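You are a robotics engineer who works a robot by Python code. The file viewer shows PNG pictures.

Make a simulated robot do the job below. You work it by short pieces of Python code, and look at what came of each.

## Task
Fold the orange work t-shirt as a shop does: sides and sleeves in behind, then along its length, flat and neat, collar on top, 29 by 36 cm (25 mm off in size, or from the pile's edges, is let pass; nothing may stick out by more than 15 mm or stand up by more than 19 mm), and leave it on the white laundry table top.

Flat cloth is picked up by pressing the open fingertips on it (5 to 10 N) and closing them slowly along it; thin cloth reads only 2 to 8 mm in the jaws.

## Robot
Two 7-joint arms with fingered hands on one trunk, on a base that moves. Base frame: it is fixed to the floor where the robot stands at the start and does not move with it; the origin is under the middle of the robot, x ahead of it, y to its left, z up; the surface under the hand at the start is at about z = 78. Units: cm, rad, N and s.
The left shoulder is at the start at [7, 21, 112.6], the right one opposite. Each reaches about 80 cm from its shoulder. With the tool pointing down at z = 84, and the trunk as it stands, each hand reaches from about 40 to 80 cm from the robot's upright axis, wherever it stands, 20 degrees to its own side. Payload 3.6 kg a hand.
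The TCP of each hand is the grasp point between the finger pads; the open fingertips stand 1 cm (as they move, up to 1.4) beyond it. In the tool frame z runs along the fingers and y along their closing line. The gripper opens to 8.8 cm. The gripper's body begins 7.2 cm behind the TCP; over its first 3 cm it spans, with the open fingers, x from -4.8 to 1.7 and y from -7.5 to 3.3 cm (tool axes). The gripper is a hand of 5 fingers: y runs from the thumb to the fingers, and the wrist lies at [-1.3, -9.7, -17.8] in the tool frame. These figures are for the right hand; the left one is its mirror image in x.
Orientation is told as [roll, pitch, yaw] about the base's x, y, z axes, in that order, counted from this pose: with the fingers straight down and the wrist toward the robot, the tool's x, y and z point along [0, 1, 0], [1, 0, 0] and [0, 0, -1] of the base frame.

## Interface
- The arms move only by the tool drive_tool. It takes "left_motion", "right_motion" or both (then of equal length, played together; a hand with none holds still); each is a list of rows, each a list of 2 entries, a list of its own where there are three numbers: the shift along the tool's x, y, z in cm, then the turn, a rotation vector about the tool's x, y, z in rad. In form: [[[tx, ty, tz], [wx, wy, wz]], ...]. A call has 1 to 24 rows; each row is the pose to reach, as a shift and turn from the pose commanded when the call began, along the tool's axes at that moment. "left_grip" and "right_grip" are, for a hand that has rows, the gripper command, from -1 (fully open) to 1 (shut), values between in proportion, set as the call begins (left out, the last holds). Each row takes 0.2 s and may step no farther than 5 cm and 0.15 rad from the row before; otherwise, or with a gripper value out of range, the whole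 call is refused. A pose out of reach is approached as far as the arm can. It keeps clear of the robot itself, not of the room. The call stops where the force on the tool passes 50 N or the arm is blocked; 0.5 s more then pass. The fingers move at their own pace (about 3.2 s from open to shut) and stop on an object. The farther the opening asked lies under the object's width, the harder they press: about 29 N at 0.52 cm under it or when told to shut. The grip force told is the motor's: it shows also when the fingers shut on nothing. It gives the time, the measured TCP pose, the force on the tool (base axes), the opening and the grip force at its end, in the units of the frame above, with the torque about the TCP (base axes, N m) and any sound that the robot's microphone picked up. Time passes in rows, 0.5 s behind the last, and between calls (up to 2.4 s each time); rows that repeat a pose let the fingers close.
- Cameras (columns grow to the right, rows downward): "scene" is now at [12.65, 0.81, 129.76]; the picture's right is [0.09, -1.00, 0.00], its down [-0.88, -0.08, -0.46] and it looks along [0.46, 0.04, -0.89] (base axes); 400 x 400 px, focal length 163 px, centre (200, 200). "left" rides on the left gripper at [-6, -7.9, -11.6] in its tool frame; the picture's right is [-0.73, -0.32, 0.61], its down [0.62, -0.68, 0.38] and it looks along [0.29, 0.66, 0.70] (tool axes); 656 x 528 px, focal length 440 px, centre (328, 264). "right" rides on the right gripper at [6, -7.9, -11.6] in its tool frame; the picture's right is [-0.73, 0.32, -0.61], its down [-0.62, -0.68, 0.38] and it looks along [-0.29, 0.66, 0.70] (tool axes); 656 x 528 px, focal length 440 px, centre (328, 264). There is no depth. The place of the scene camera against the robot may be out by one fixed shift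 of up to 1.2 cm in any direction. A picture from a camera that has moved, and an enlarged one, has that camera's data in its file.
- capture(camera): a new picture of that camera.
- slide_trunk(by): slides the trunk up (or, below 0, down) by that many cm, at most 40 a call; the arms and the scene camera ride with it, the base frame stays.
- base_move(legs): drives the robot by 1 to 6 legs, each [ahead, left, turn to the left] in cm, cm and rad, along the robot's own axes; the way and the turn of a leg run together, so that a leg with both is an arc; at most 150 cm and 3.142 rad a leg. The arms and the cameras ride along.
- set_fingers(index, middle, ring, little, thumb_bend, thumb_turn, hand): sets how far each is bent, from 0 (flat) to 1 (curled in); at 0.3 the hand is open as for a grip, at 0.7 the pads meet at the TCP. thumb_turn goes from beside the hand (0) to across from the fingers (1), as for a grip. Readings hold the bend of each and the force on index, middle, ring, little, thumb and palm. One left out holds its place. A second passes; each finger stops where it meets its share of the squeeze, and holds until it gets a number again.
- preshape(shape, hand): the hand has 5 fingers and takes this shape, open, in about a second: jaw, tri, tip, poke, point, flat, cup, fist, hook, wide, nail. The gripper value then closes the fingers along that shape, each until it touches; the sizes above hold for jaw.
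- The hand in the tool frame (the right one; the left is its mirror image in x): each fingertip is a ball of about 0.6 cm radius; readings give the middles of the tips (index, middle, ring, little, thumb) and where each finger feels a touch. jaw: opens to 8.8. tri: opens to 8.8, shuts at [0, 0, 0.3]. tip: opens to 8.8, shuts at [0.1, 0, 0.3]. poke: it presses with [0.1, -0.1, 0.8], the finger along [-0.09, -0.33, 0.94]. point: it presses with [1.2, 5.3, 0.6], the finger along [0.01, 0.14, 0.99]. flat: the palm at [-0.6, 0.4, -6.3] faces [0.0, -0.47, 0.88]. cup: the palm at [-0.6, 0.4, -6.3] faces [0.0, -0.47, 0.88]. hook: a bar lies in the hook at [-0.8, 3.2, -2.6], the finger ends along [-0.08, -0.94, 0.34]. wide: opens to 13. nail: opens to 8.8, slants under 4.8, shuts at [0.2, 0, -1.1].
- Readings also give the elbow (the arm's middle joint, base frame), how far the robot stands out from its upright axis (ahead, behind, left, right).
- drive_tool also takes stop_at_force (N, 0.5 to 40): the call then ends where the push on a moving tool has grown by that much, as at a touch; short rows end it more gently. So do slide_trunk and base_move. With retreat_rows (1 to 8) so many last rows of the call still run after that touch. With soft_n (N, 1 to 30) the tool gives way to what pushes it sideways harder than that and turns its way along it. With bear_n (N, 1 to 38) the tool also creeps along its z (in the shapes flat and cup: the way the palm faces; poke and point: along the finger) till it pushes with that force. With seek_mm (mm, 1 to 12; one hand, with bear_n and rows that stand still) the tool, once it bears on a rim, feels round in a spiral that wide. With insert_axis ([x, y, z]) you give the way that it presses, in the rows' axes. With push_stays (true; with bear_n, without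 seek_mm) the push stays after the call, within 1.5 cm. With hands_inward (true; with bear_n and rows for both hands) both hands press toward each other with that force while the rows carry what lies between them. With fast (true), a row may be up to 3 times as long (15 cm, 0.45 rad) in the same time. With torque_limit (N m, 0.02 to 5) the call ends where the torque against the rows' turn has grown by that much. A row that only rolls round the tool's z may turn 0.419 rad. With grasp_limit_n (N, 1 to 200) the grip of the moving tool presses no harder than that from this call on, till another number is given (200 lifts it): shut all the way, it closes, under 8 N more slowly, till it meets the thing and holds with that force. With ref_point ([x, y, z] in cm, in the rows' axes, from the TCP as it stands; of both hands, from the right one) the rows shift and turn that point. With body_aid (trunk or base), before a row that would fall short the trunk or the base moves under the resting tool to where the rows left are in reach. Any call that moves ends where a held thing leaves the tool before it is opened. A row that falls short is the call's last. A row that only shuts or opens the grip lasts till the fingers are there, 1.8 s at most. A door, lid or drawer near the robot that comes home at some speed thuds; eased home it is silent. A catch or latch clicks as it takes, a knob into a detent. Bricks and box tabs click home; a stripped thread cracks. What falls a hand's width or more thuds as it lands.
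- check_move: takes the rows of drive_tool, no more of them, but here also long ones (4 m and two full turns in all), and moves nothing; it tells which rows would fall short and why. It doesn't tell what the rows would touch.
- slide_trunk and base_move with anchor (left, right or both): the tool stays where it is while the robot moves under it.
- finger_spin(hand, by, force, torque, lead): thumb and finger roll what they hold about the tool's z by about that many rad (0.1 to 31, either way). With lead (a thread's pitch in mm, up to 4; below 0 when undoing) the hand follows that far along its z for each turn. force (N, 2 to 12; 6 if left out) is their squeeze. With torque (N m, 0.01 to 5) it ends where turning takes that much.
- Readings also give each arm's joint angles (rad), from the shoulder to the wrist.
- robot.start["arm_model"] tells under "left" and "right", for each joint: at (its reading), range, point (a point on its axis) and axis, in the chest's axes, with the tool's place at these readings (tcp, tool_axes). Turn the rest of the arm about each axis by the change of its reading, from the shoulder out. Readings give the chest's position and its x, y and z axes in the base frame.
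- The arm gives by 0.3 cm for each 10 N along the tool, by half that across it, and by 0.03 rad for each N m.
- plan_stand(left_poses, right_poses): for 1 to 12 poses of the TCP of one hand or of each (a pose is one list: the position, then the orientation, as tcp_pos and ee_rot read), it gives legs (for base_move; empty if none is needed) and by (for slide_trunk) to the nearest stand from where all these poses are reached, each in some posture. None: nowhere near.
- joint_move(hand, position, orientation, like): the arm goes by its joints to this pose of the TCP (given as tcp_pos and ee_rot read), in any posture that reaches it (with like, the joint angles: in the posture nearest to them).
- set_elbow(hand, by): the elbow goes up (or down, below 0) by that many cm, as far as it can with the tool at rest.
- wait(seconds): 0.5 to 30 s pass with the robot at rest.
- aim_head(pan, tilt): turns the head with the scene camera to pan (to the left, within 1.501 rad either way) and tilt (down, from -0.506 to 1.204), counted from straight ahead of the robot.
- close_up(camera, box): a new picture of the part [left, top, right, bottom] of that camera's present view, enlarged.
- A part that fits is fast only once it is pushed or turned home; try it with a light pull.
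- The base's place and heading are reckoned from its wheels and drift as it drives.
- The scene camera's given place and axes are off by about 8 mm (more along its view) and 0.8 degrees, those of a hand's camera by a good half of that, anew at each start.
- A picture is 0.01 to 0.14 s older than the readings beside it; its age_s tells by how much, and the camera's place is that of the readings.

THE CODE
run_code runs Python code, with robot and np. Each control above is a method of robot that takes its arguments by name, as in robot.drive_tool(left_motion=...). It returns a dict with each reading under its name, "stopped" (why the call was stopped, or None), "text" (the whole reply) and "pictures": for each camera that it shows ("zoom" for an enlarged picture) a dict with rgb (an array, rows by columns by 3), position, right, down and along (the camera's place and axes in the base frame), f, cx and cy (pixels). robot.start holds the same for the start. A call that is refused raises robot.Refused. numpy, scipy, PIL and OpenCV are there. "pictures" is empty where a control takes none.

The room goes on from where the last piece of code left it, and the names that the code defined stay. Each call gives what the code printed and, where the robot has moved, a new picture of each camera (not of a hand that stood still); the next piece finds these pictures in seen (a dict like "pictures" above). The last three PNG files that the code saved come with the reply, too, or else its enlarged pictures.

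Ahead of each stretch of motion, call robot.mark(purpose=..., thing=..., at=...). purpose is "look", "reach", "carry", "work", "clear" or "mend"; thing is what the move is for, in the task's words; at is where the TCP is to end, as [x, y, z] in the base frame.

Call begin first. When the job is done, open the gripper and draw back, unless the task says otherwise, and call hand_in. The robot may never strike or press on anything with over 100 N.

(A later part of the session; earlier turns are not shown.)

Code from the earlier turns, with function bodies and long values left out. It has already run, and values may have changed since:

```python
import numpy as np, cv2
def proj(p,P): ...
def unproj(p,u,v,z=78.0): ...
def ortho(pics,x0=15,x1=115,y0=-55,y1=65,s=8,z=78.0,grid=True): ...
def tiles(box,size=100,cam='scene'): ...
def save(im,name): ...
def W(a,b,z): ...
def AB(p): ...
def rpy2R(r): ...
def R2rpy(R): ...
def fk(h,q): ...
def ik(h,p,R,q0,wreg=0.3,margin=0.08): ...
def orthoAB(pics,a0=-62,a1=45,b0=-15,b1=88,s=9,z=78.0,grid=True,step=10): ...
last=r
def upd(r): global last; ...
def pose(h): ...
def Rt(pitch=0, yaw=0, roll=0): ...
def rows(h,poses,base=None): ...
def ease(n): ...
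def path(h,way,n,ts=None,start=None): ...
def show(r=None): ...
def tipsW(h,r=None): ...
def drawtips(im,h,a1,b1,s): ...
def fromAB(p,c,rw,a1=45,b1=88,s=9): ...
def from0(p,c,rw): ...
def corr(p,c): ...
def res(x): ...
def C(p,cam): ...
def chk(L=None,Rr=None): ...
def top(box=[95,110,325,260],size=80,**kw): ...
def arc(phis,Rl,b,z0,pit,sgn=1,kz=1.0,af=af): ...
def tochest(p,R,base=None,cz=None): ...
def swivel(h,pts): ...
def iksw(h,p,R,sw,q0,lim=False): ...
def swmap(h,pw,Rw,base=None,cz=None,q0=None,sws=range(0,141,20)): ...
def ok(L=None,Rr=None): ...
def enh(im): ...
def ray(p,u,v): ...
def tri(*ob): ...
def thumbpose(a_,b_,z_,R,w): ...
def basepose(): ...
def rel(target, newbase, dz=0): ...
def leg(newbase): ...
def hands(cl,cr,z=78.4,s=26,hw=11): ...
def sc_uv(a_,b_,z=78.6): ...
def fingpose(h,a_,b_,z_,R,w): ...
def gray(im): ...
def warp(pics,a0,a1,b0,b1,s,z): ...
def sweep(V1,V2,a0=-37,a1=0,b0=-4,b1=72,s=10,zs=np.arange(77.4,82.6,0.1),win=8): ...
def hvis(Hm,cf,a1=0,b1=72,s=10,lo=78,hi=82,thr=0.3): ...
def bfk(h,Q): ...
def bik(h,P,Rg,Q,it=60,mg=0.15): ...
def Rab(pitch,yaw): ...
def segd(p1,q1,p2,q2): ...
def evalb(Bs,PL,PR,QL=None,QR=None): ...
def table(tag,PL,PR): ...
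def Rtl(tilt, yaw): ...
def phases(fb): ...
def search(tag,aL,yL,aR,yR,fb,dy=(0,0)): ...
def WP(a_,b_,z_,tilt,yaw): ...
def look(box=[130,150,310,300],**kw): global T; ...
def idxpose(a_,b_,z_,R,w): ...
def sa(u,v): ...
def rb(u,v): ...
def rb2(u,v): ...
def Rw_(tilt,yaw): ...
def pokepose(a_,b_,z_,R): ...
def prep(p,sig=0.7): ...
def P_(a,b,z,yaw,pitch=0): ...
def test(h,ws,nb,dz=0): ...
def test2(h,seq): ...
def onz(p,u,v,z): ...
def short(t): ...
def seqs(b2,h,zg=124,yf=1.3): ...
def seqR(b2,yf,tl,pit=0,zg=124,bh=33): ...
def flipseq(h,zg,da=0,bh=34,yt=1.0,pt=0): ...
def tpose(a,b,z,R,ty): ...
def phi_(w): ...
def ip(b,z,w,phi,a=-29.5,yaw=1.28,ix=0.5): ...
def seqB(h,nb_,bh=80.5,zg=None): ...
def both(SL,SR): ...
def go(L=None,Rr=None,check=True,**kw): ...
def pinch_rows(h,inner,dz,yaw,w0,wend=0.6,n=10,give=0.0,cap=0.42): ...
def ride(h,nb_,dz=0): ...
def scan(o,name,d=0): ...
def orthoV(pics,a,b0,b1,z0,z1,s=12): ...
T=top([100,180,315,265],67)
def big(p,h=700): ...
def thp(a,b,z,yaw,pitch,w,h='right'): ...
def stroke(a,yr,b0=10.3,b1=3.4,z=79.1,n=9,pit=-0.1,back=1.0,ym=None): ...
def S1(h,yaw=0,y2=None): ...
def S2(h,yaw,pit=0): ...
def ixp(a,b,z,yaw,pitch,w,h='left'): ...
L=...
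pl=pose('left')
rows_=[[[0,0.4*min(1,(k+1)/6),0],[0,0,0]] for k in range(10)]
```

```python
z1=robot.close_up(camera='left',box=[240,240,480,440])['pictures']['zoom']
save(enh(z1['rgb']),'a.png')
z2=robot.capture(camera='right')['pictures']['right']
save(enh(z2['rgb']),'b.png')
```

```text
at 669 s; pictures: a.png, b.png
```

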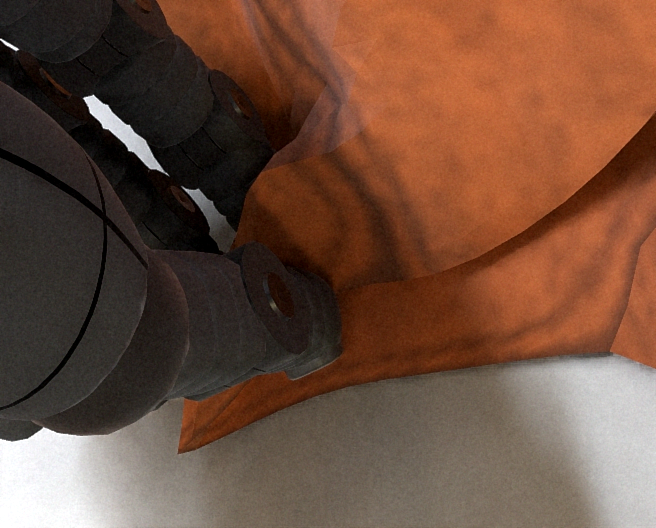

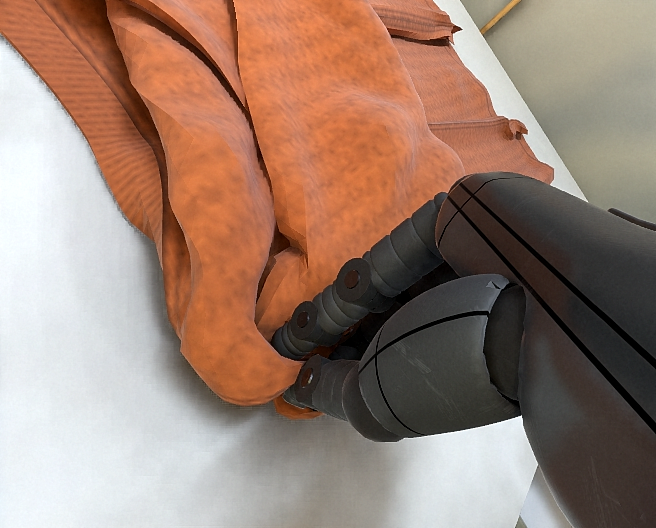

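```python
robot.mark(purpose='work',thing='orange t-shirt, fold along its length',at=[float(x) for x in W(-3,42.8,86.5)])
L=path('left',[P_(-3.2,42.8,86.5,-1.3,-0.05)],6)
R_=path('right',[P_(-26.3,42.0,86,-1.12,0)],6)
r=go(L,R_); show()
save(np.hstack([enh(r['pictures']['left']['rgb']),enh(r['pictures']['right']['rgb'])]),'a.png')
```

```text
['every row is in reach']
t 671.3 stopped: None base [-65.24  57.64] -0.523 chest z 112.57
left ab [-3.16 42.84 86.26] rpy [-0.   -0.05 -1.3 ] F [ 0.12  0.53 -0.8 ] w 0.0 g 12.3 ff [0.1, 0.0, 0.0, 0.1, 0.0, 0.1] elbow [-18.34  77.94 112.5 ]
   q [1.609, 0.803, -1.913, 1.475, 1.765, -0.574, -0.199] tips [[-0.47, 0.98, 0.22], [0.99, 0.3, 0.55], [2.37, 0.02, -0.04], [3.58, 0.08, -1.05], [-0.1, -0.62, 0.39]]
right ab [-26.26  42.    86.02] rpy [ 0.    0.   -1.12] F [-0.82  0.67  0.5 ] w 0.0 g 12.0 ff [0.0, 0.0, 0.0, 0.0, 0.1, 0.0] elbow [-41.16  28.63 121.7 ]
   q [1.936, -0.188, -2.138, 1.824, -1.737, 1.412, -0.555] tips [[1.01, -0.05, 0.25], [-1.06, 0.29, 0.34], [-2.23, -0.09, 0.1], [-3.56, -0.07, -1.01], [-0.11, -0.73, 0.29]]
["left joints allow a turn about the tool's z of: [1.047, 0.0]", "right joints allow a turn about the tool's z of: [0.524, -2.618]", 'stops so far: 1']
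Traceback (most recent call last):
  File "code275", line 5, in <module>
    save(np.hstack([enh(r['pictures']['left']['rgb']),enh(r['pictures']['right']['rgb'])]),'a.png')
                        ~~~~~~~~~~~~~^^^^^^^^
KeyError: 'left'
at 671 s; pictures: scene, right, left
```

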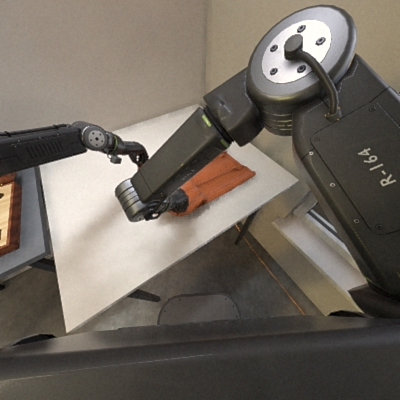

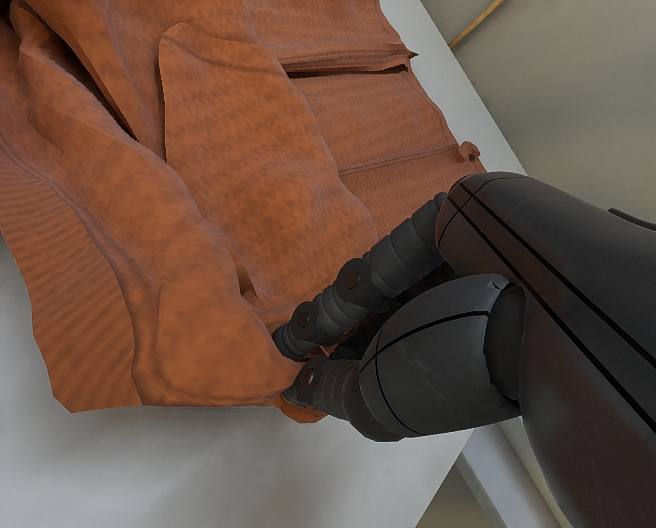

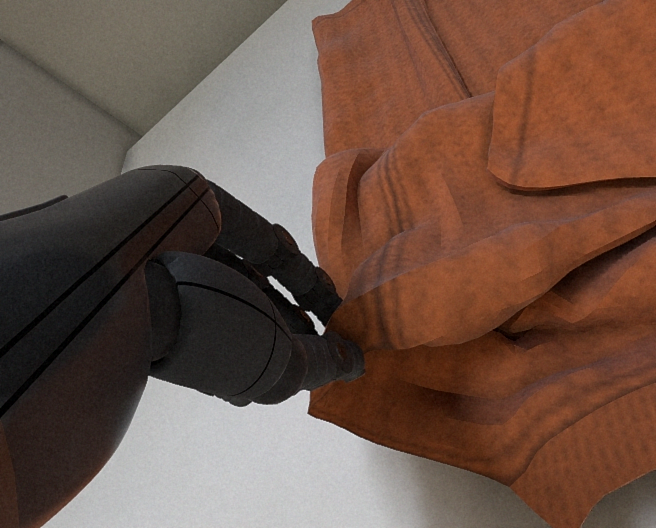

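```python
robot.mark(purpose='work',thing='orange t-shirt, fold along its length',at=[float(x) for x in W(-1.3,30,98.3)])
L=path('left',[P_(-2,40,95,-1.3,0),P_(-1.5,34,98.3,-1.3,0),P_(-1.3,30,98.3,-1.3,0)],14)
R_=path('right',[P_(-26.5,39.5,94,-1.15,0),P_(-26.6,33.5,97.5,-1.15,0),P_(-26.6,29.5,97.5,-1.15,0)],14)
r=go(L,R_); show()
S=robot.close_up(camera='scene',box=[110,110,290,260])['pictures']['zoom']
save(enh(S['rgb']),'a.png')
```

```text
['every row is in reach']
t 675.4 stopped: None base [-65.24  57.64] -0.523 chest z 112.72
left ab [-1.36 29.87 98.28] rpy [ 0.   0.  -1.3] F [-0.25  0.87 -0.8 ] w 0.0 g 11.9 ff [0.0, 0.0, 0.0, 0.0, 0.1, 0.1] elbow [-19.1   64.23 116.8 ]
   q [1.726, 0.351, -1.78, 0.934, 1.941, -0.904, -0.274] tips [[-0.32, 1.11, 0.2], [0.99, 0.3, 0.55], [2.37, 0.02, -0.04], [3.58, 0.08, -1.05], [-0.1, -0.62, 0.39]]
right ab [-26.56  29.44  97.59] rpy [-0.    0.01 -1.15] F [-0.58  1.02 -0.2 ] w 0.0 g 12.0 ff [0.1, 0.0, 0.0, 0.1, 0.0, 0.0] elbow [-50.22  22.15 132.3 ]
   q [2.32, 0.14, -2.253, 1.974, -1.557, 1.244, -0.871] tips [[1.01, -0.05, 0.25], [-1.06, 0.29, 0.34], [-2.23, -0.09, 0.1], [-3.56, -0.07, -1.01], [-0.11, -0.73, 0.29]]
["left joints allow a turn about the tool's z of: [0.349, -1.745]", "right joints allow a turn about the tool's z of: [0.873, -1.396]", 'stops so far: 1']
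at 675 s; pictures: scene, right, left, a.png
```

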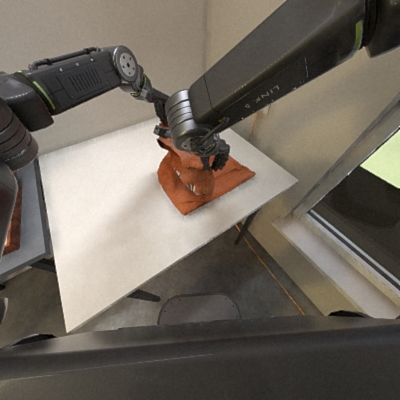

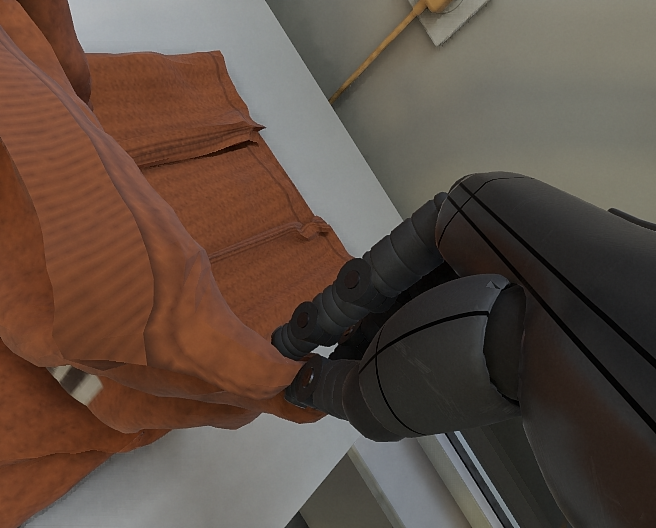

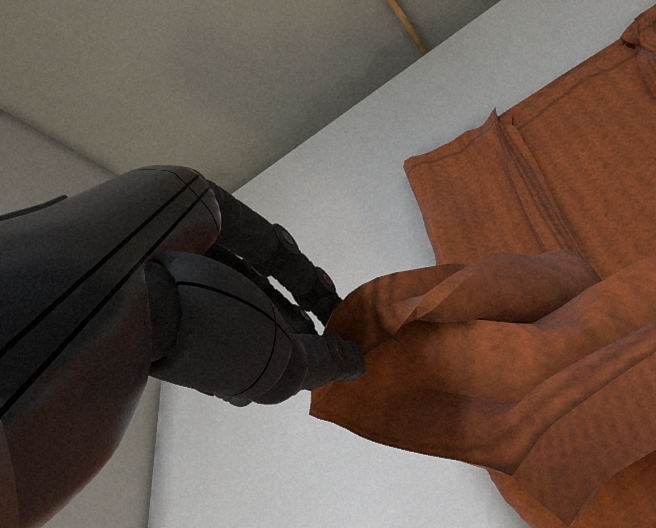

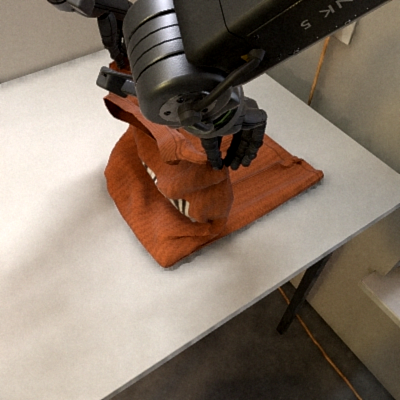

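```python
look(box=[130,120,270,230],a0=-36,a1=8,b0=-2,b1=48,s=18,z=79.3)
S=robot.close_up(camera='scene',box=[145,120,260,225])['pictures']['zoom']
save(cv2.resize(enh(S['rgb']),None,fx=2.2,fy=2.2,interpolation=cv2.INTER_CUBIC),'a.png')
pl=C(robot.capture(camera='left')['pictures']['left'],'left'); pr=C(robot.capture(camera='right')['pictures']['right'],'right')
save(np.hstack([orthoAB([p],-34,6,-4,44,s=14,step=4,z=78.6) for p in (pl,pr)]),'h.png')
```

```text
at 676 s; pictures: o.png, a.png, h.png
```

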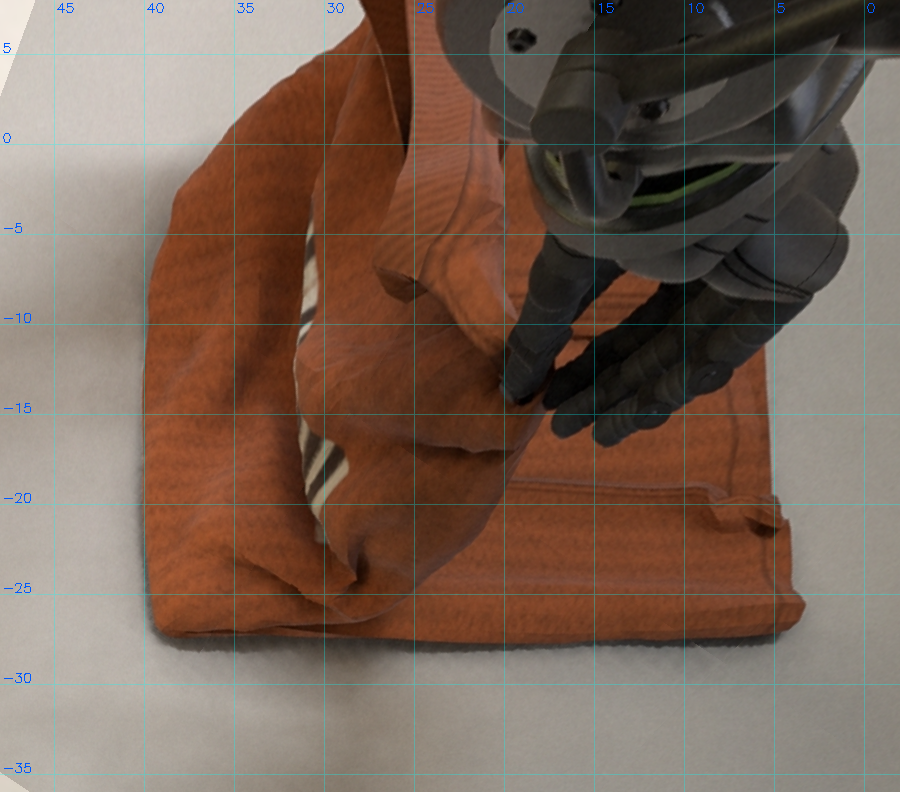

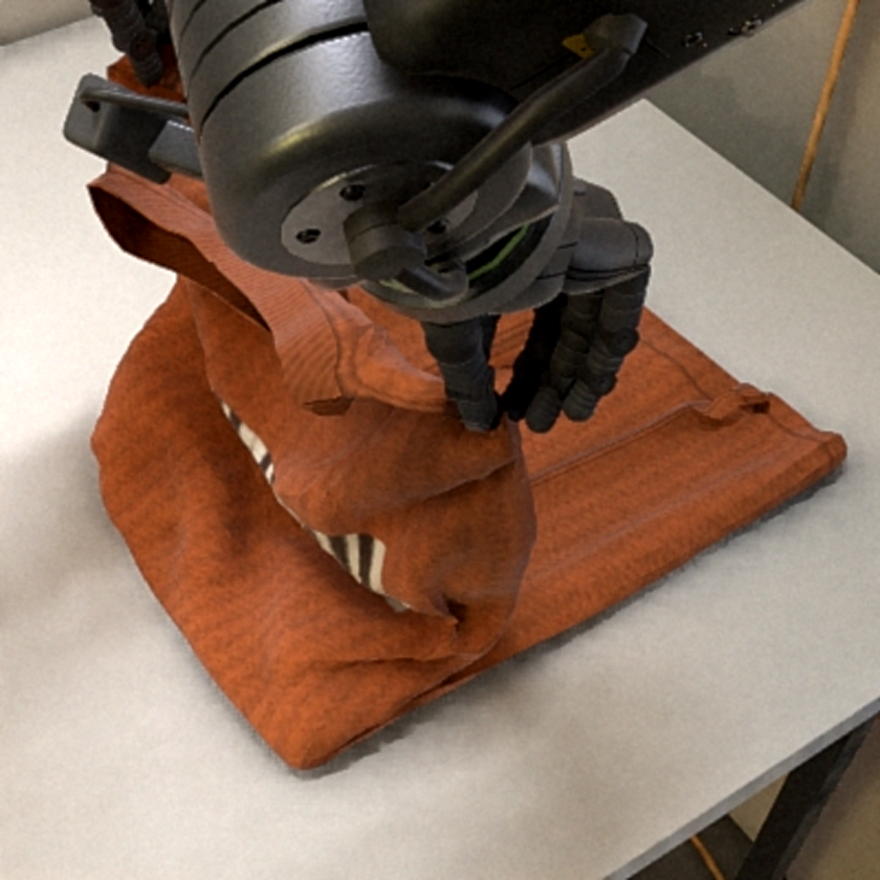

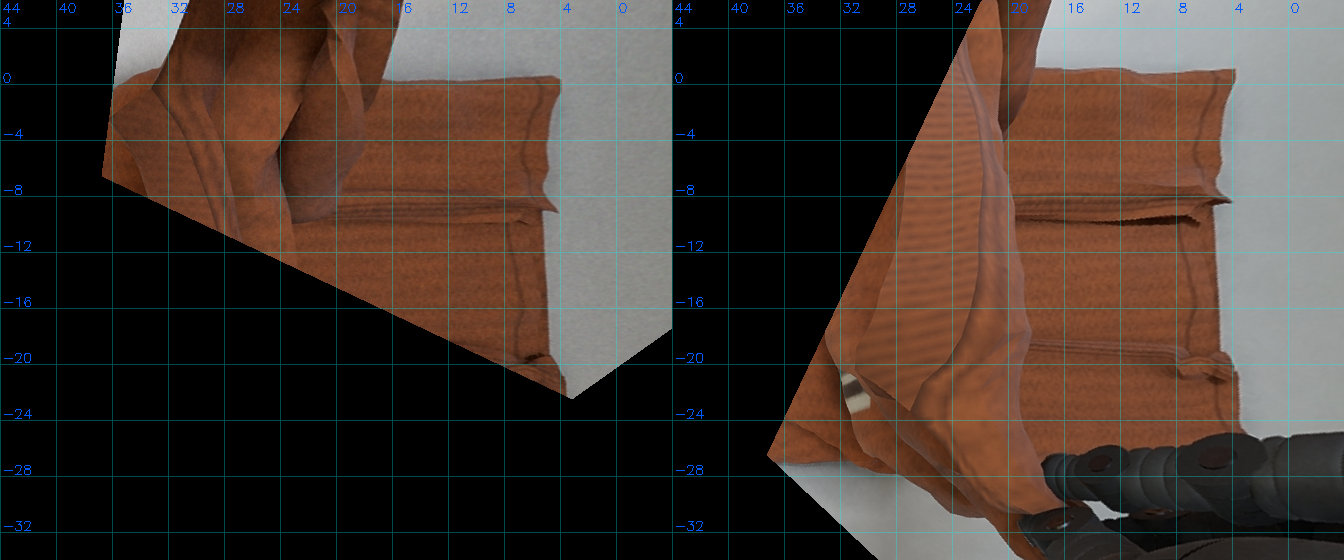

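```python
nbe=np.array([-58.5,42,-0.58])
WL=[P_(-0.8,25,98,-1.3,0.05),P_(-0.8,17,93.5,-1.3,0.15),P_(-0.8,12.5,87,-1.3,0.25),P_(-0.8,10,82,-1.3,0.3),P_(-0.8,8,82,-1.3,0.3),P_(0,6,88,-1.3,0.3)]
WR=[P_(-26.8,25,97.5,-1.15,0.05),P_(-26.8,17.5,93,-1.15,0.15),P_(-26.8,13.5,87,-1.15,0.25),P_(-26.8,11.5,82,-1.15,0.3),P_(-26.8,9,82,-1.15,0.3),P_(-28,7,88,-1.15,0.3)]
for nb in [nbe,np.array([-58.5,42,-0.65]),np.array([-58.5,40,-0.6])]:
    print(nb,both([(pose('left'),nb,0)]+[(w,nb,0) for w in WL],[(pose('right'),nb,0)]+[(w,nb,0) for w in WR]))
```

```text
[-58.5   42.    -0.58] ['left hand would fall short: row 7 (row 7: the arm is stretched; short by 6.0 cm and 0.0 rad; no clear posture reaches the last pose from here; it does with the base 10.0 cm ahead and 0.0 to the left; it does with the tool turned by [-0.314, -0.401, -0.105] rad about the base axes; with body_aid the robot looks for a place from which the rows are in reach)']
[-58.5   42.    -0.65] ['every row is in reach']
[-58.5  40.   -0.6] ['every row is in reach']
at 676 s; pictures: scene
```

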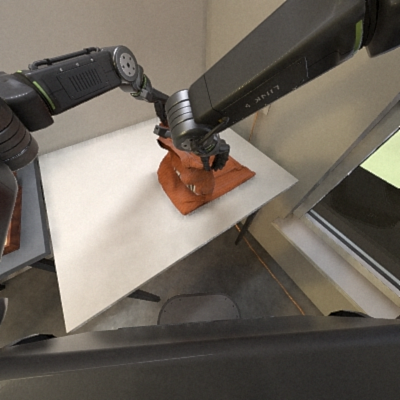

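```python
nbe=np.array([-58.5,42,-0.65])
robot.mark(purpose='work',thing='orange t-shirt, fold along its length',at=[float(x) for x in pose('right')[0]])
r=upd(robot.base_move(legs=[leg(nbe)],anchor='both')); show()
S=robot.close_up(camera='scene',box=[100,110,260,250])['pictures']['zoom']
save(cv2.resize(enh(S['rgb']),None,fx=2,fy=2,interpolation=cv2.INTER_CUBIC),'a.png')
```

```text
t 680.1 stopped: None base [-58.64  42.07] -0.664 chest z 112.69
left ab [-1.81 29.18 98.29] rpy [-0.    0.   -1.32] F [ 0.1   0.02 -0.9 ] w 0.0 g 12.1 ff [0.1, 0.0, 0.1, 0.1, 0.1, 0.0] elbow [-12.61  66.63 117.4 ]
   q [1.965, 1.157, -1.944, 1.871, 1.696, -0.873, 0.035] tips [[-0.32, 1.11, 0.2], [0.99, 0.3, 0.55], [2.37, 0.02, -0.04], [3.58, 0.08, -1.05], [-0.1, -0.62, 0.39]]
right ab [-27.04  28.95  97.54] rpy [-0.    0.   -1.16] F [-0.33  0.76 -0.1 ] w 0.0 g 12.0 ff [0.0, 0.0, 0.0, 0.0, 0.1, 0.0] elbow [-43.3   16.51 132.8 ]
   q [2.374, -0.265, -1.902, 1.976, -1.347, 1.374, -0.592] tips [[1.01, -0.05, 0.25], [-1.06, 0.29, 0.34], [-2.23, -0.09, 0.1], [-3.56, -0.07, -1.01], [-0.11, -0.73, 0.29]]
['stops so far: 1']
at 680 s; pictures: scene, right, left, a.png
```

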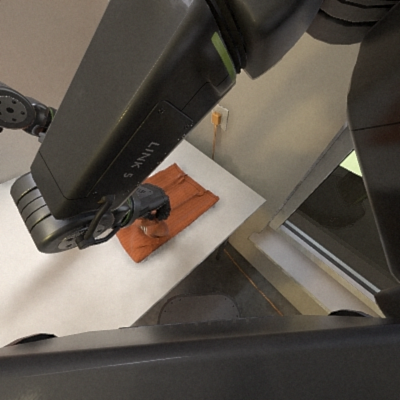

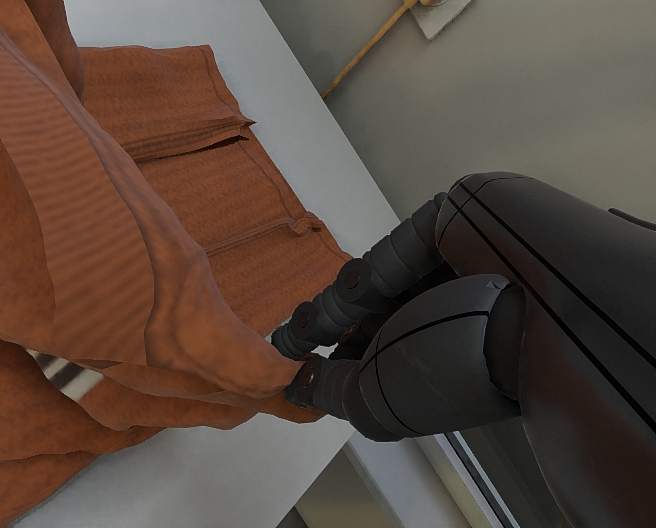

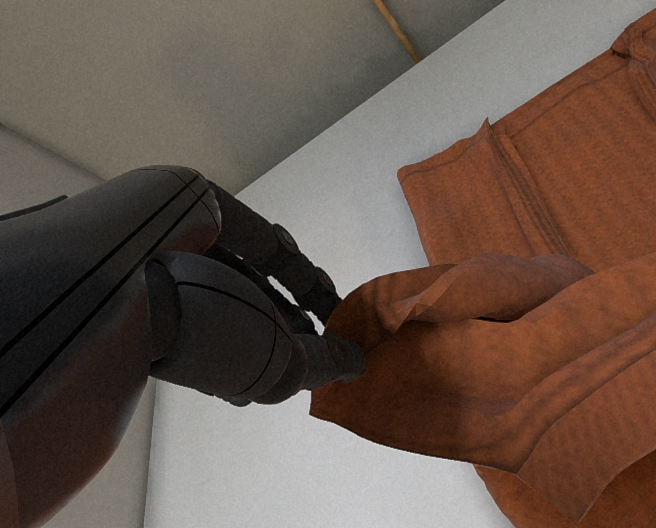

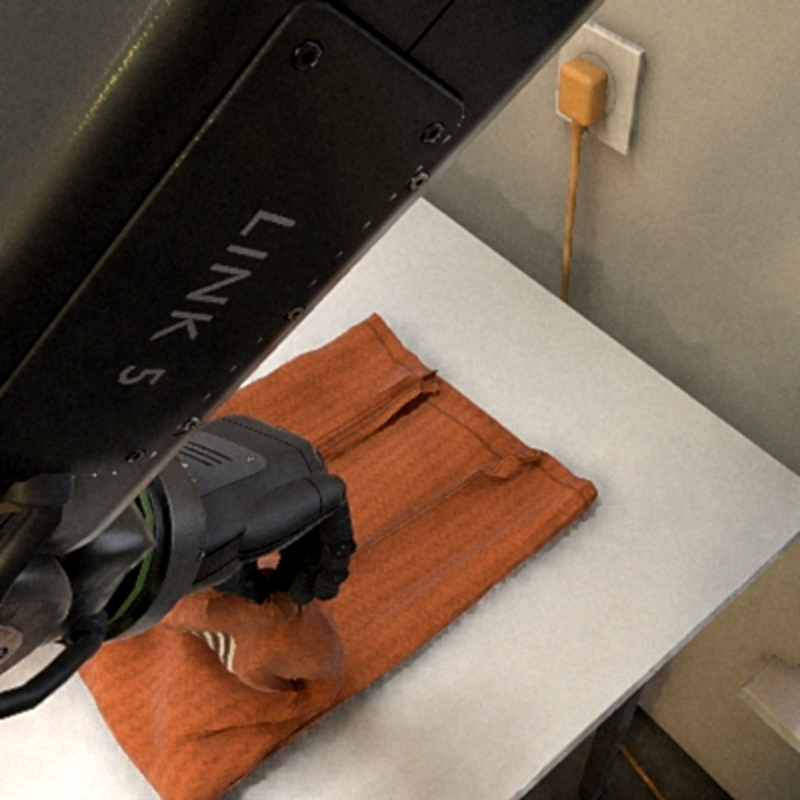

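```python
look(box=[110,150,240,280],a0=-36,a1=8,b0=-2,b1=48,s=16,z=78.8)
pl=C(robot.capture(camera='left')['pictures']['left'],'left'); pr=C(robot.capture(camera='right')['pictures']['right'],'right')
save(np.hstack([orthoAB([p],-34,6,-4,44,s=14,step=4,z=78.6) for p in (pl,pr)]),'h.png')
```

```text
at 680 s; pictures: o.png, h.png
```

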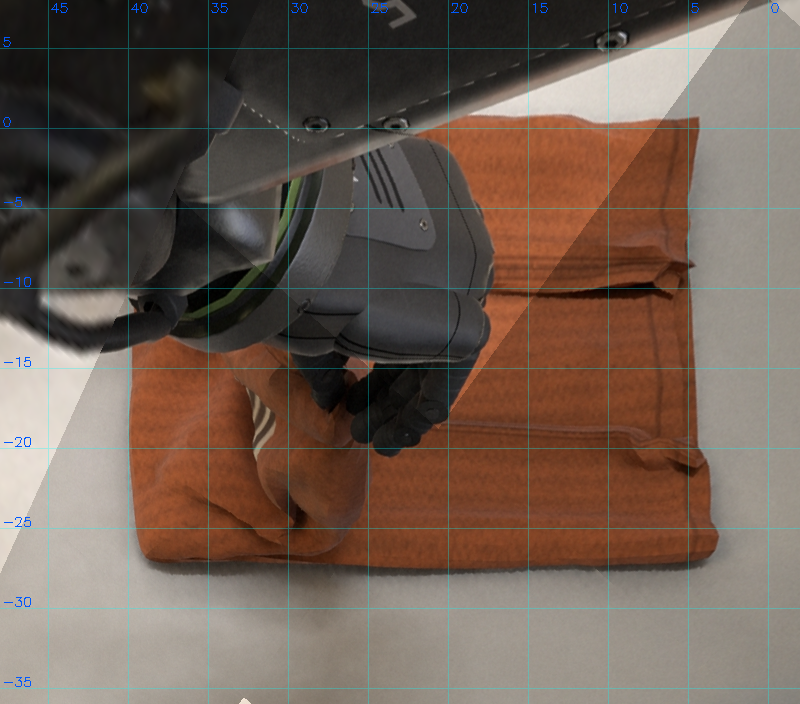

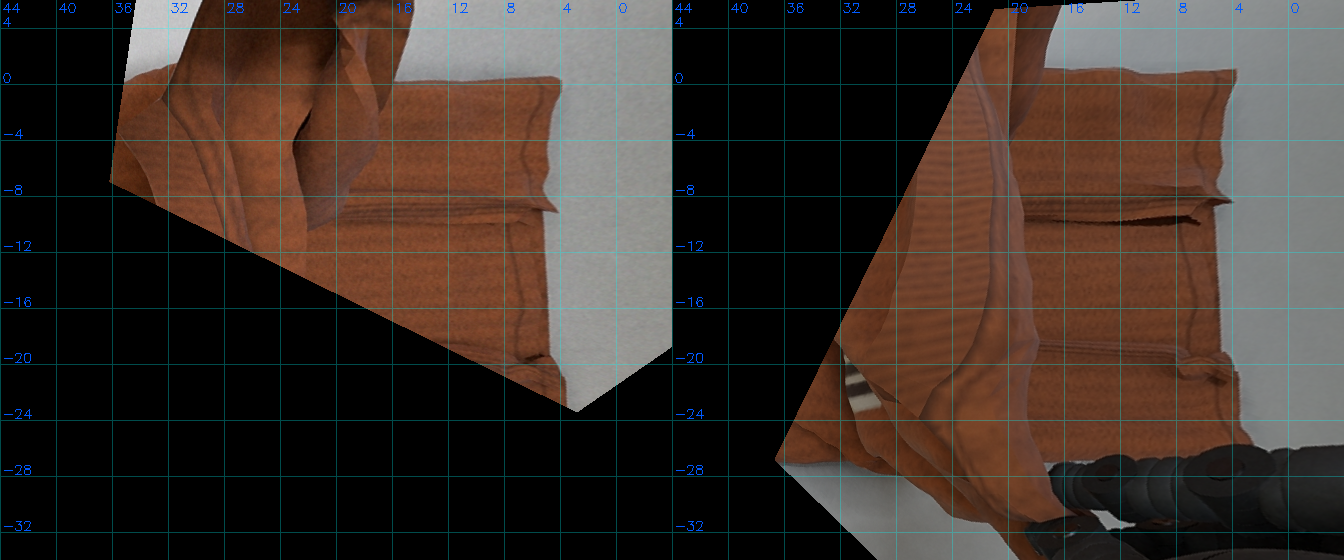

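```python
robot.mark(purpose='work',thing='orange t-shirt, fold along its length',at=[float(x) for x in W(-26.6,14.8,87.5)])
L=path('left',[P_(-1.4,24,98,-1.3,0.05),P_(-1.2,16.8,93.8,-1.3,0.15),P_(-1.2,13.3,88,-1.3,0.25)],16)
R_=path('right',[P_(-26.8,25,97.3,-1.15,0.05),P_(-26.6,18.2,93,-1.15,0.15),P_(-26.6,14.8,87.5,-1.15,0.25)],16)
r=go(L,R_); show()
look(box=[110,150,240,280],a0=-36,a1=8,b0=-2,b1=48,s=16,z=80)
S=robot.close_up(camera='scene',box=[105,150,230,275])['pictures']['zoom']
save(cv2.resize(enh(S['rgb']),None,fx=2,fy=2,interpolation=cv2.INTER_CUBIC),'a.png')
```

```text
['every row is in reach']
t 684.0 stopped: None base [-58.64  42.08] -0.664 chest z 112.63
left ab [-1.23 13.3  88.03] rpy [-0.    0.25 -1.3 ] F [ 0.2   0.03 -0.4 ] w 0.0 g 12.0 ff [0.1, 0.1, 0.0, 0.1, 0.0, 0.0] elbow [-10.72  45.56 114.7 ]
   q [1.679, 0.475, -1.937, 1.199, 1.759, -0.916, 0.051] tips [[-0.36, 0.82, 0.11], [0.99, 0.3, 0.55], [2.37, 0.02, -0.04], [3.58, 0.08, -1.05], [-0.1, -0.62, 0.39]]
right ab [-26.63  14.78  87.49] rpy [ 0.    0.25 -1.15] F [-1.45  1.38  0.2 ] w 0.0 g 12.0 ff [0.1, 0.0, 0.1, 0.0, 0.0, 0.1] elbow [-45.8    1.09 124.4 ]
   q [2.019, 0.173, -2.194, 2.03, -1.717, 1.161, -0.827] tips [[1.01, -0.05, 0.25], [-1.06, 0.29, 0.34], [-2.23, -0.09, 0.1], [-3.56, -0.07, -1.01], [-0.11, -0.73, 0.29]]
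["left joints allow a turn about the tool's z of: [0.698, -1.571]", "right joints allow a turn about the tool's z of: [1.396, -1.396]", 'stops so far: 1']
at 685 s; pictures: scene, right, left, o.png, a.png
```

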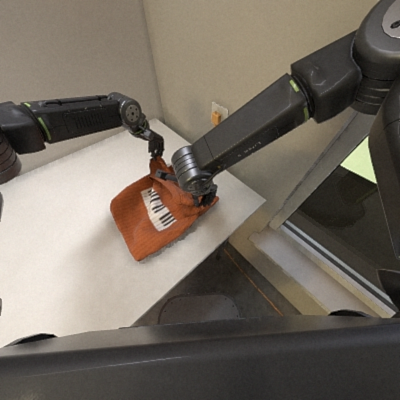

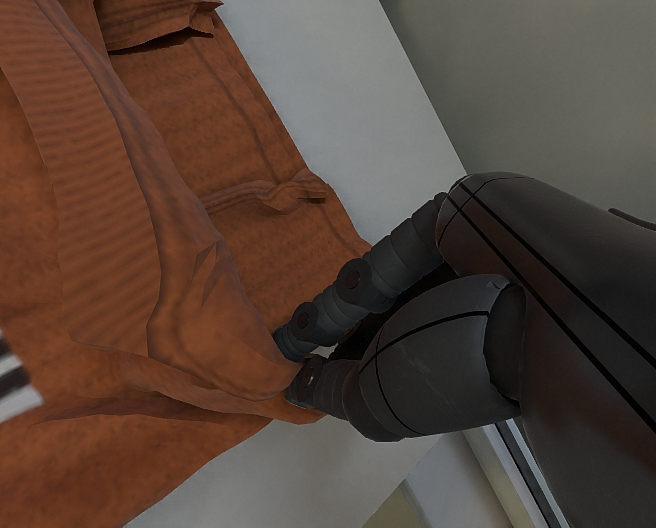

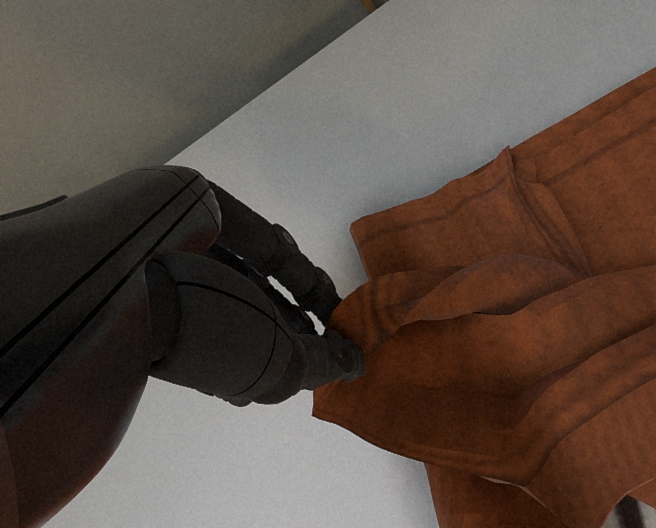

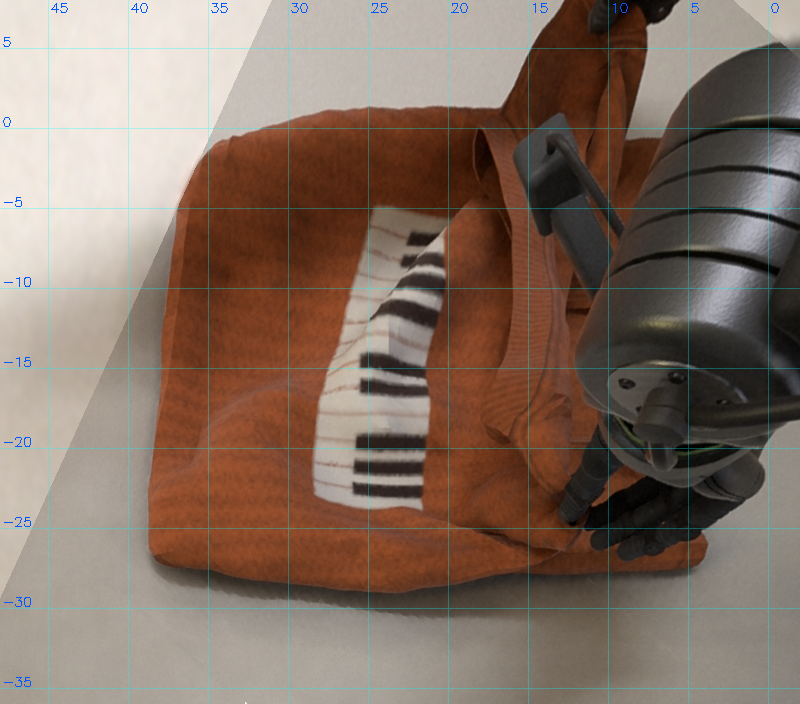

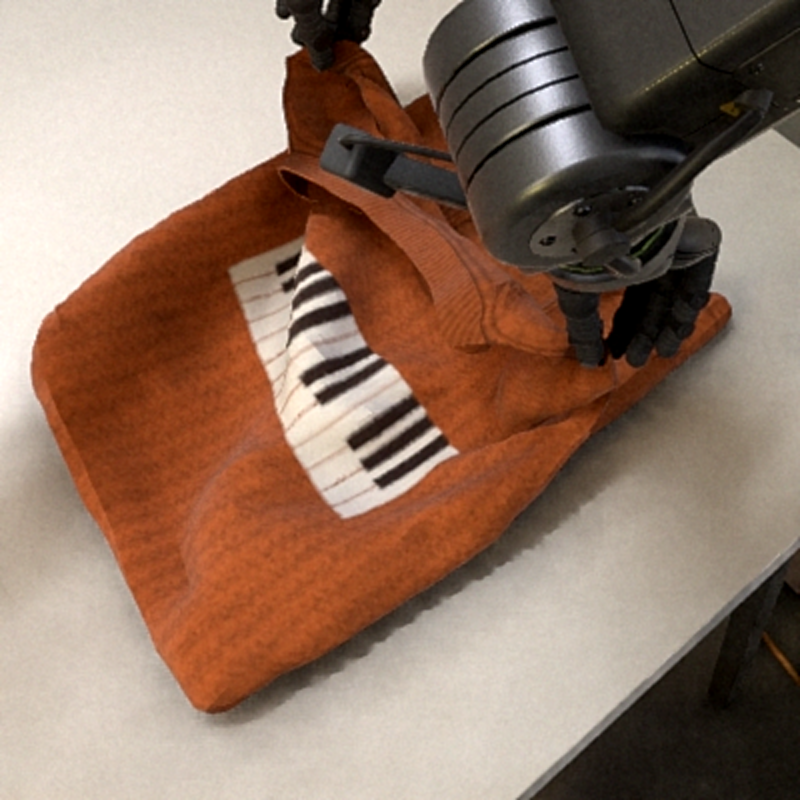

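```python
pl=C(robot.capture(camera='left')['pictures']['left'],'left'); pr=C(robot.capture(camera='right')['pictures']['right'],'right')
save(np.hstack([enh(pl['rgb']),enh(pr['rgb'])]),'h.png')
S1=robot.close_up(camera='scene',box=[130,150,197,217])['pictures']['zoom']
S2=robot.close_up(camera='scene',box=[160,175,227,242])['pictures']['zoom']
save(cv2.resize(np.hstack([enh(S1['rgb']),enh(S2['rgb'])]),None,fx=1.7,fy=1.7,interpolation=cv2.INTER_CUBIC),'a.png')
```

```text
at 687 s; pictures: h.png, a.png
```

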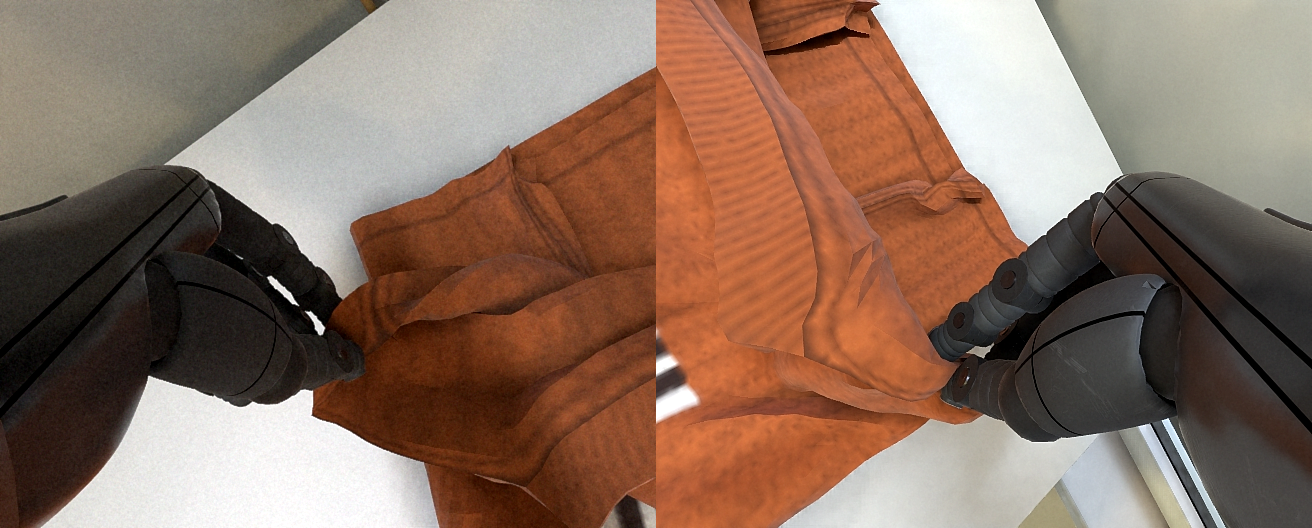

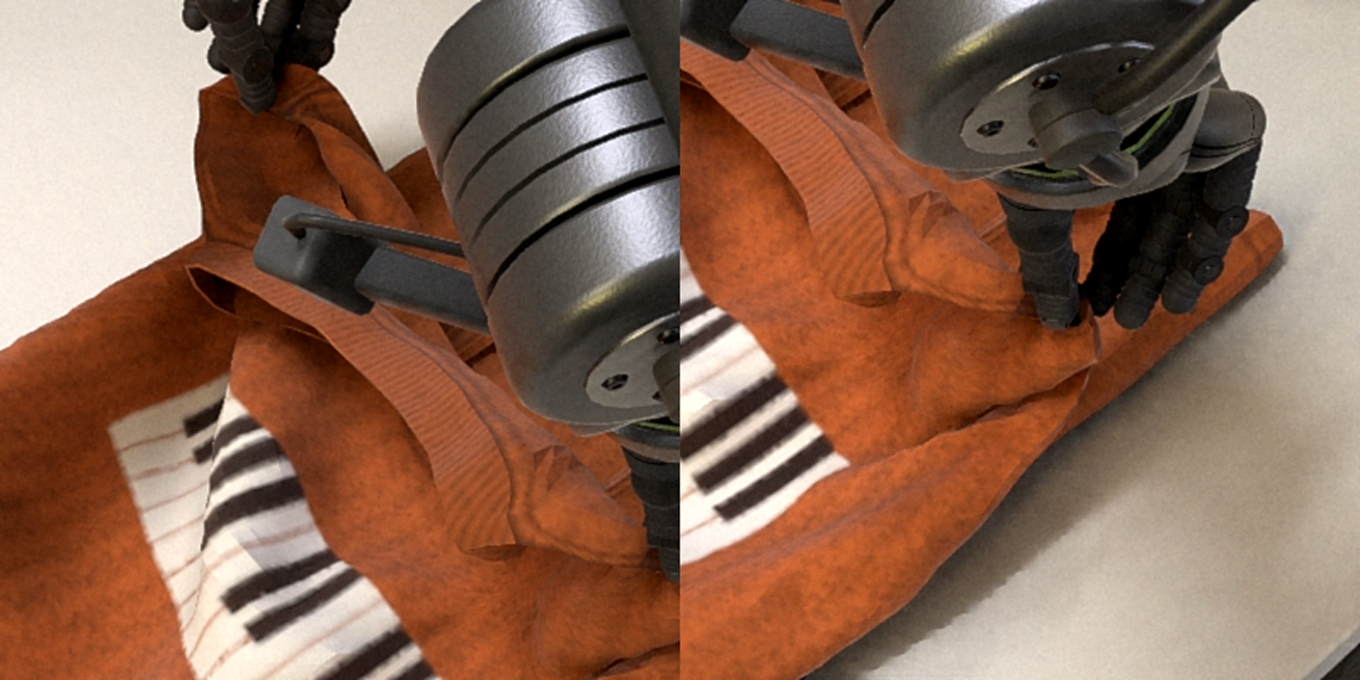

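```python
S1c=C(S1,'scene');S2c=C(S2,'scene')
print('near collar top',tri((pr,66,340),(S2c,155/1.7,295/1.7)))
print('near collar base',tri((pr,150,355),(S2c,218/1.7,290/1.7)))
print('near back crumple',tri((pr,220,240),(S2c,250/1.7,195/1.7)))
print('far corner',tri((pl,313,415),(S1c,200/1.7,90/1.7)))
print('far collar base',tri((pl,515,478),(S1c,205/1.7,240/1.7)))
print('print corner near top',tri((pr,43,405),(S2c,168/1.7,466/1.7)))
print(AB(tipsW('left')[0]),AB(tipsW('left')[4]),AB(tipsW('right')[0]),AB(tipsW('right')[4]))
print(AB(pl['position']),AB(pr['position']),AB(S1c['position']))
```

```text
near collar top (array([-22.37,  20.33,  87.34]), [0.34, 0.34])
near collar base (array([-23.73,  18.84,  87.56]), [0.3, 0.3])
near back crumple (array([-21.64,  15.64,  87.58]), [0.07, 0.07])
far corner (array([ 0.51, 15.22, 87.47]), [0.22, 0.22])
far collar base (array([-5.12, 18.73, 86.28]), [0.11, 0.11])
print corner near top (array([-23.79,  21.88,  80.02]), [0.23, 0.23])
[-1.37 12.46 87.72] [-1.51 13.94 87.81] [-25.76  15.29  87.26] [-27.05  15.44  87.39]
[ -8.29  16.56 101.59] [-22.85  21.14 100.63] [-48.09  32.33 129.99]
at 687 s; pictures: none, as the robot has not moved
```

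```python
for z in (79.5,80.5,82):
    print(z,[np.round(onz(pr,u,v,z)[:2],1) for u,v in [(272,420),(215,462),(170,493),(128,524)]])
print('left far edge',[np.round(onz(pl,u,v,80.5)[:2],1) for u,v in [(426,465),(432,495),(438,525)]])
ims=[orthoAB(T,-36,8,-2,48,s=13,step=5,z=z) for z in (79,81)]
save(np.hstack(ims),'o.png')
save(np.hstack([orthoAB([p],-34,6,-4,36,s=16,step=4,z=80) for p in (pl,pr)]),'h.png')
```

```text
79.5 [array([-30. ,  14.6]), array([-29.8,  17.8]), array([-29.7,  20. ]), array([-29.6,  21.8])]
80.5 [array([-29.6,  14.9]), array([-29.5,  18. ]), array([-29.3,  20. ]), array([-29.3,  21.8])]
82 [array([-29.1,  15.4]), array([-29. ,  18.2]), array([-28.9,  20.1]), array([-28.8,  21.7])]
left far edge [array([-0.2, 18.4]), array([-0.1, 19.7]), array([ 0.1, 20.9])]
at 687 s; pictures: o.png, h.png
```

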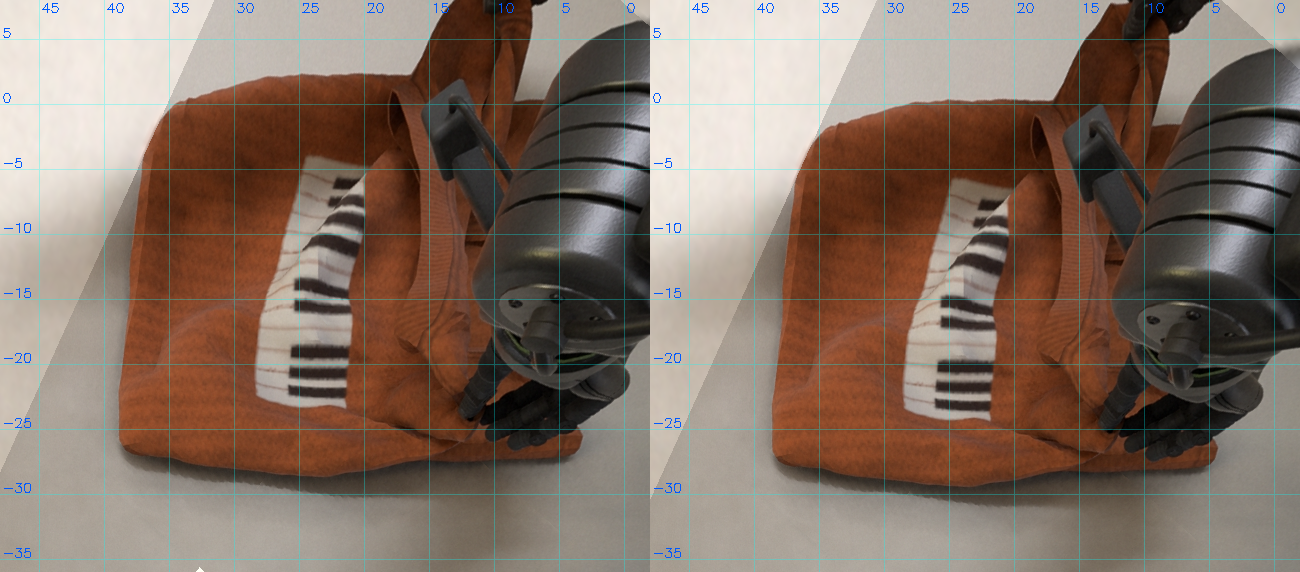

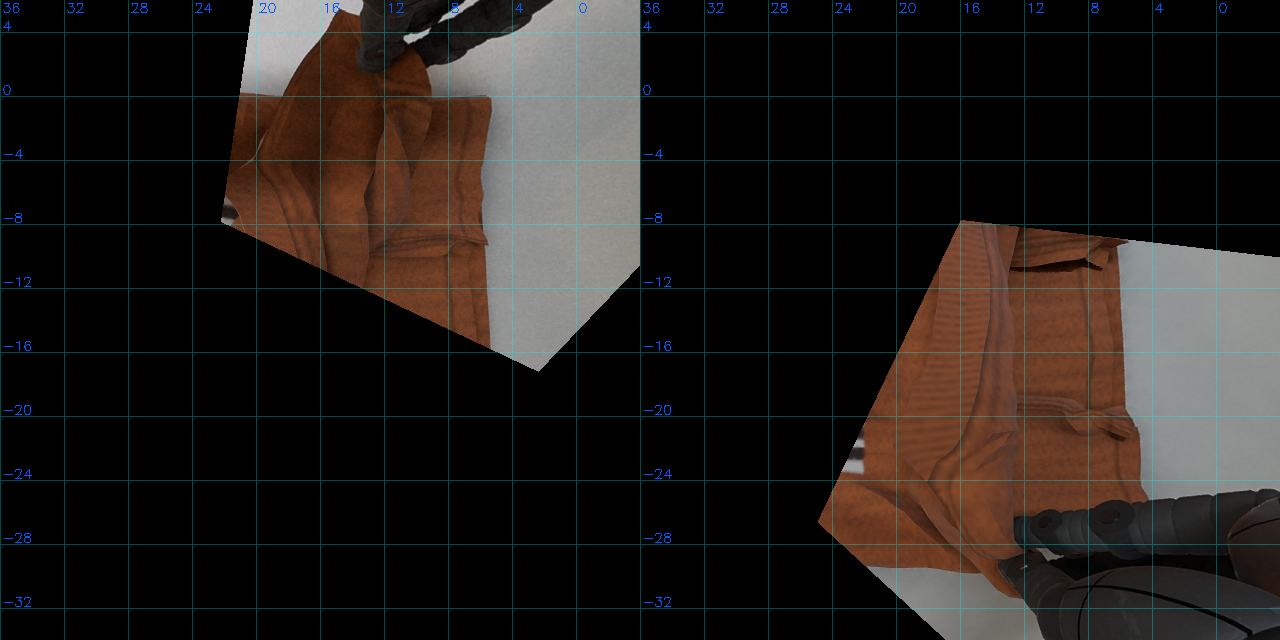

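```python
robot.mark(purpose='work',thing='orange t-shirt, fold along its length',at=[float(x) for x in W(-25.8,11.8,82.6)])
L=path('left',[P_(-0.7,10.5,85.8,-1.3,0.36),P_(-0.4,8.3,82.6,-1.3,0.45)],8)
R_=path('right',[P_(-26.1,13.1,85.3,-1.15,0.36),P_(-25.8,11.8,82.6,-1.15,0.45)],8)
r=go(L,R_); show()
look(box=[110,150,240,280],a0=-36,a1=8,b0=-2,b1=48,s=16,z=80.3)
S=robot.close_up(camera='scene',box=[105,150,230,275])['pictures']['zoom']
save(cv2.resize(enh(S['rgb']),None,fx=2,fy=2,interpolation=cv2.INTER_CUBIC),'a.png')
```

```text
['left hand would fall short: row 7, 8 (row 7: the arm is stretched; short by 0.5 cm and 0.017 rad; the last pose is in reach with the trunk moved by -10.0 cm; with body_aid the robot looks for a place from which the rows are in reach)']
Traceback (most recent call last):
  File "code285", line 4, in <module>
    r=go(L,R_); show()
  File "code165", line 2, in go
    if check and not ok(L,Rr): raise RuntimeError('check failed; nothing moved')
                               ^^^^^^^^^^^^^^^^^^^^^^^^^^^^^^^^^^^^^^^^^^^^^^^^^
RuntimeError: check failed; nothing moved
at 687 s; pictures: scene
```

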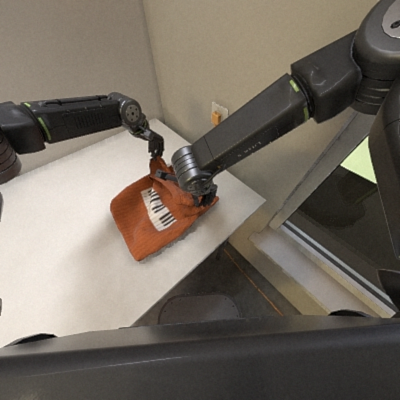

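```python
b0=basepose()
for yaw in (-1.3,-1.15,-1.0):
  for pit in (0.3,0.38,0.45,0.6):
    print(yaw,pit,short(test('left',[P_(-0.7,10.5,85.8,yaw,pit),P_(-0.4,8.3,82.6,yaw,pit),P_(-0.4,6.8,82.2,yaw,pit)],b0)))
```

```text
-1.3 0.3 OK
-1.3 0.38  row 3 (row 3: the arm is stretched; short by 1.2 cm and 0.
-1.3 0.45  row 2, 3 (row 2: the arm is stretched; short by 1.6 cm and 0.
-1.3 0.6  row 1, 2, 3 (row 1: the arm is stretched; short by 0.6 cm and 0.
-1.15 0.3 OK
-1.15 0.38  row 3 (row 3: the arm is stretched; short by 0.8 cm and 0.
-1.15 0.45  row 2, 3 (row 2: the arm is stretched; short by 1.1 cm and 0.
-1.15 0.6  row 1, 2, 3 (row 1: the arm is stretched; short by 0.6 cm and 0.
-1.0 0.3 OK
-1.0 0.38  row 3 (row 3: the arm is stretched; short by 0.4 cm and 0.
-1.0 0.45  row 2, 3 (row 2: the arm is stretched; short by 0.8 cm and 0.
-1.0 0.6  row 1, 2, 3 (row 1: the arm is stretched; short by 0.5 cm and 0.
at 690 s; pictures: scene
```

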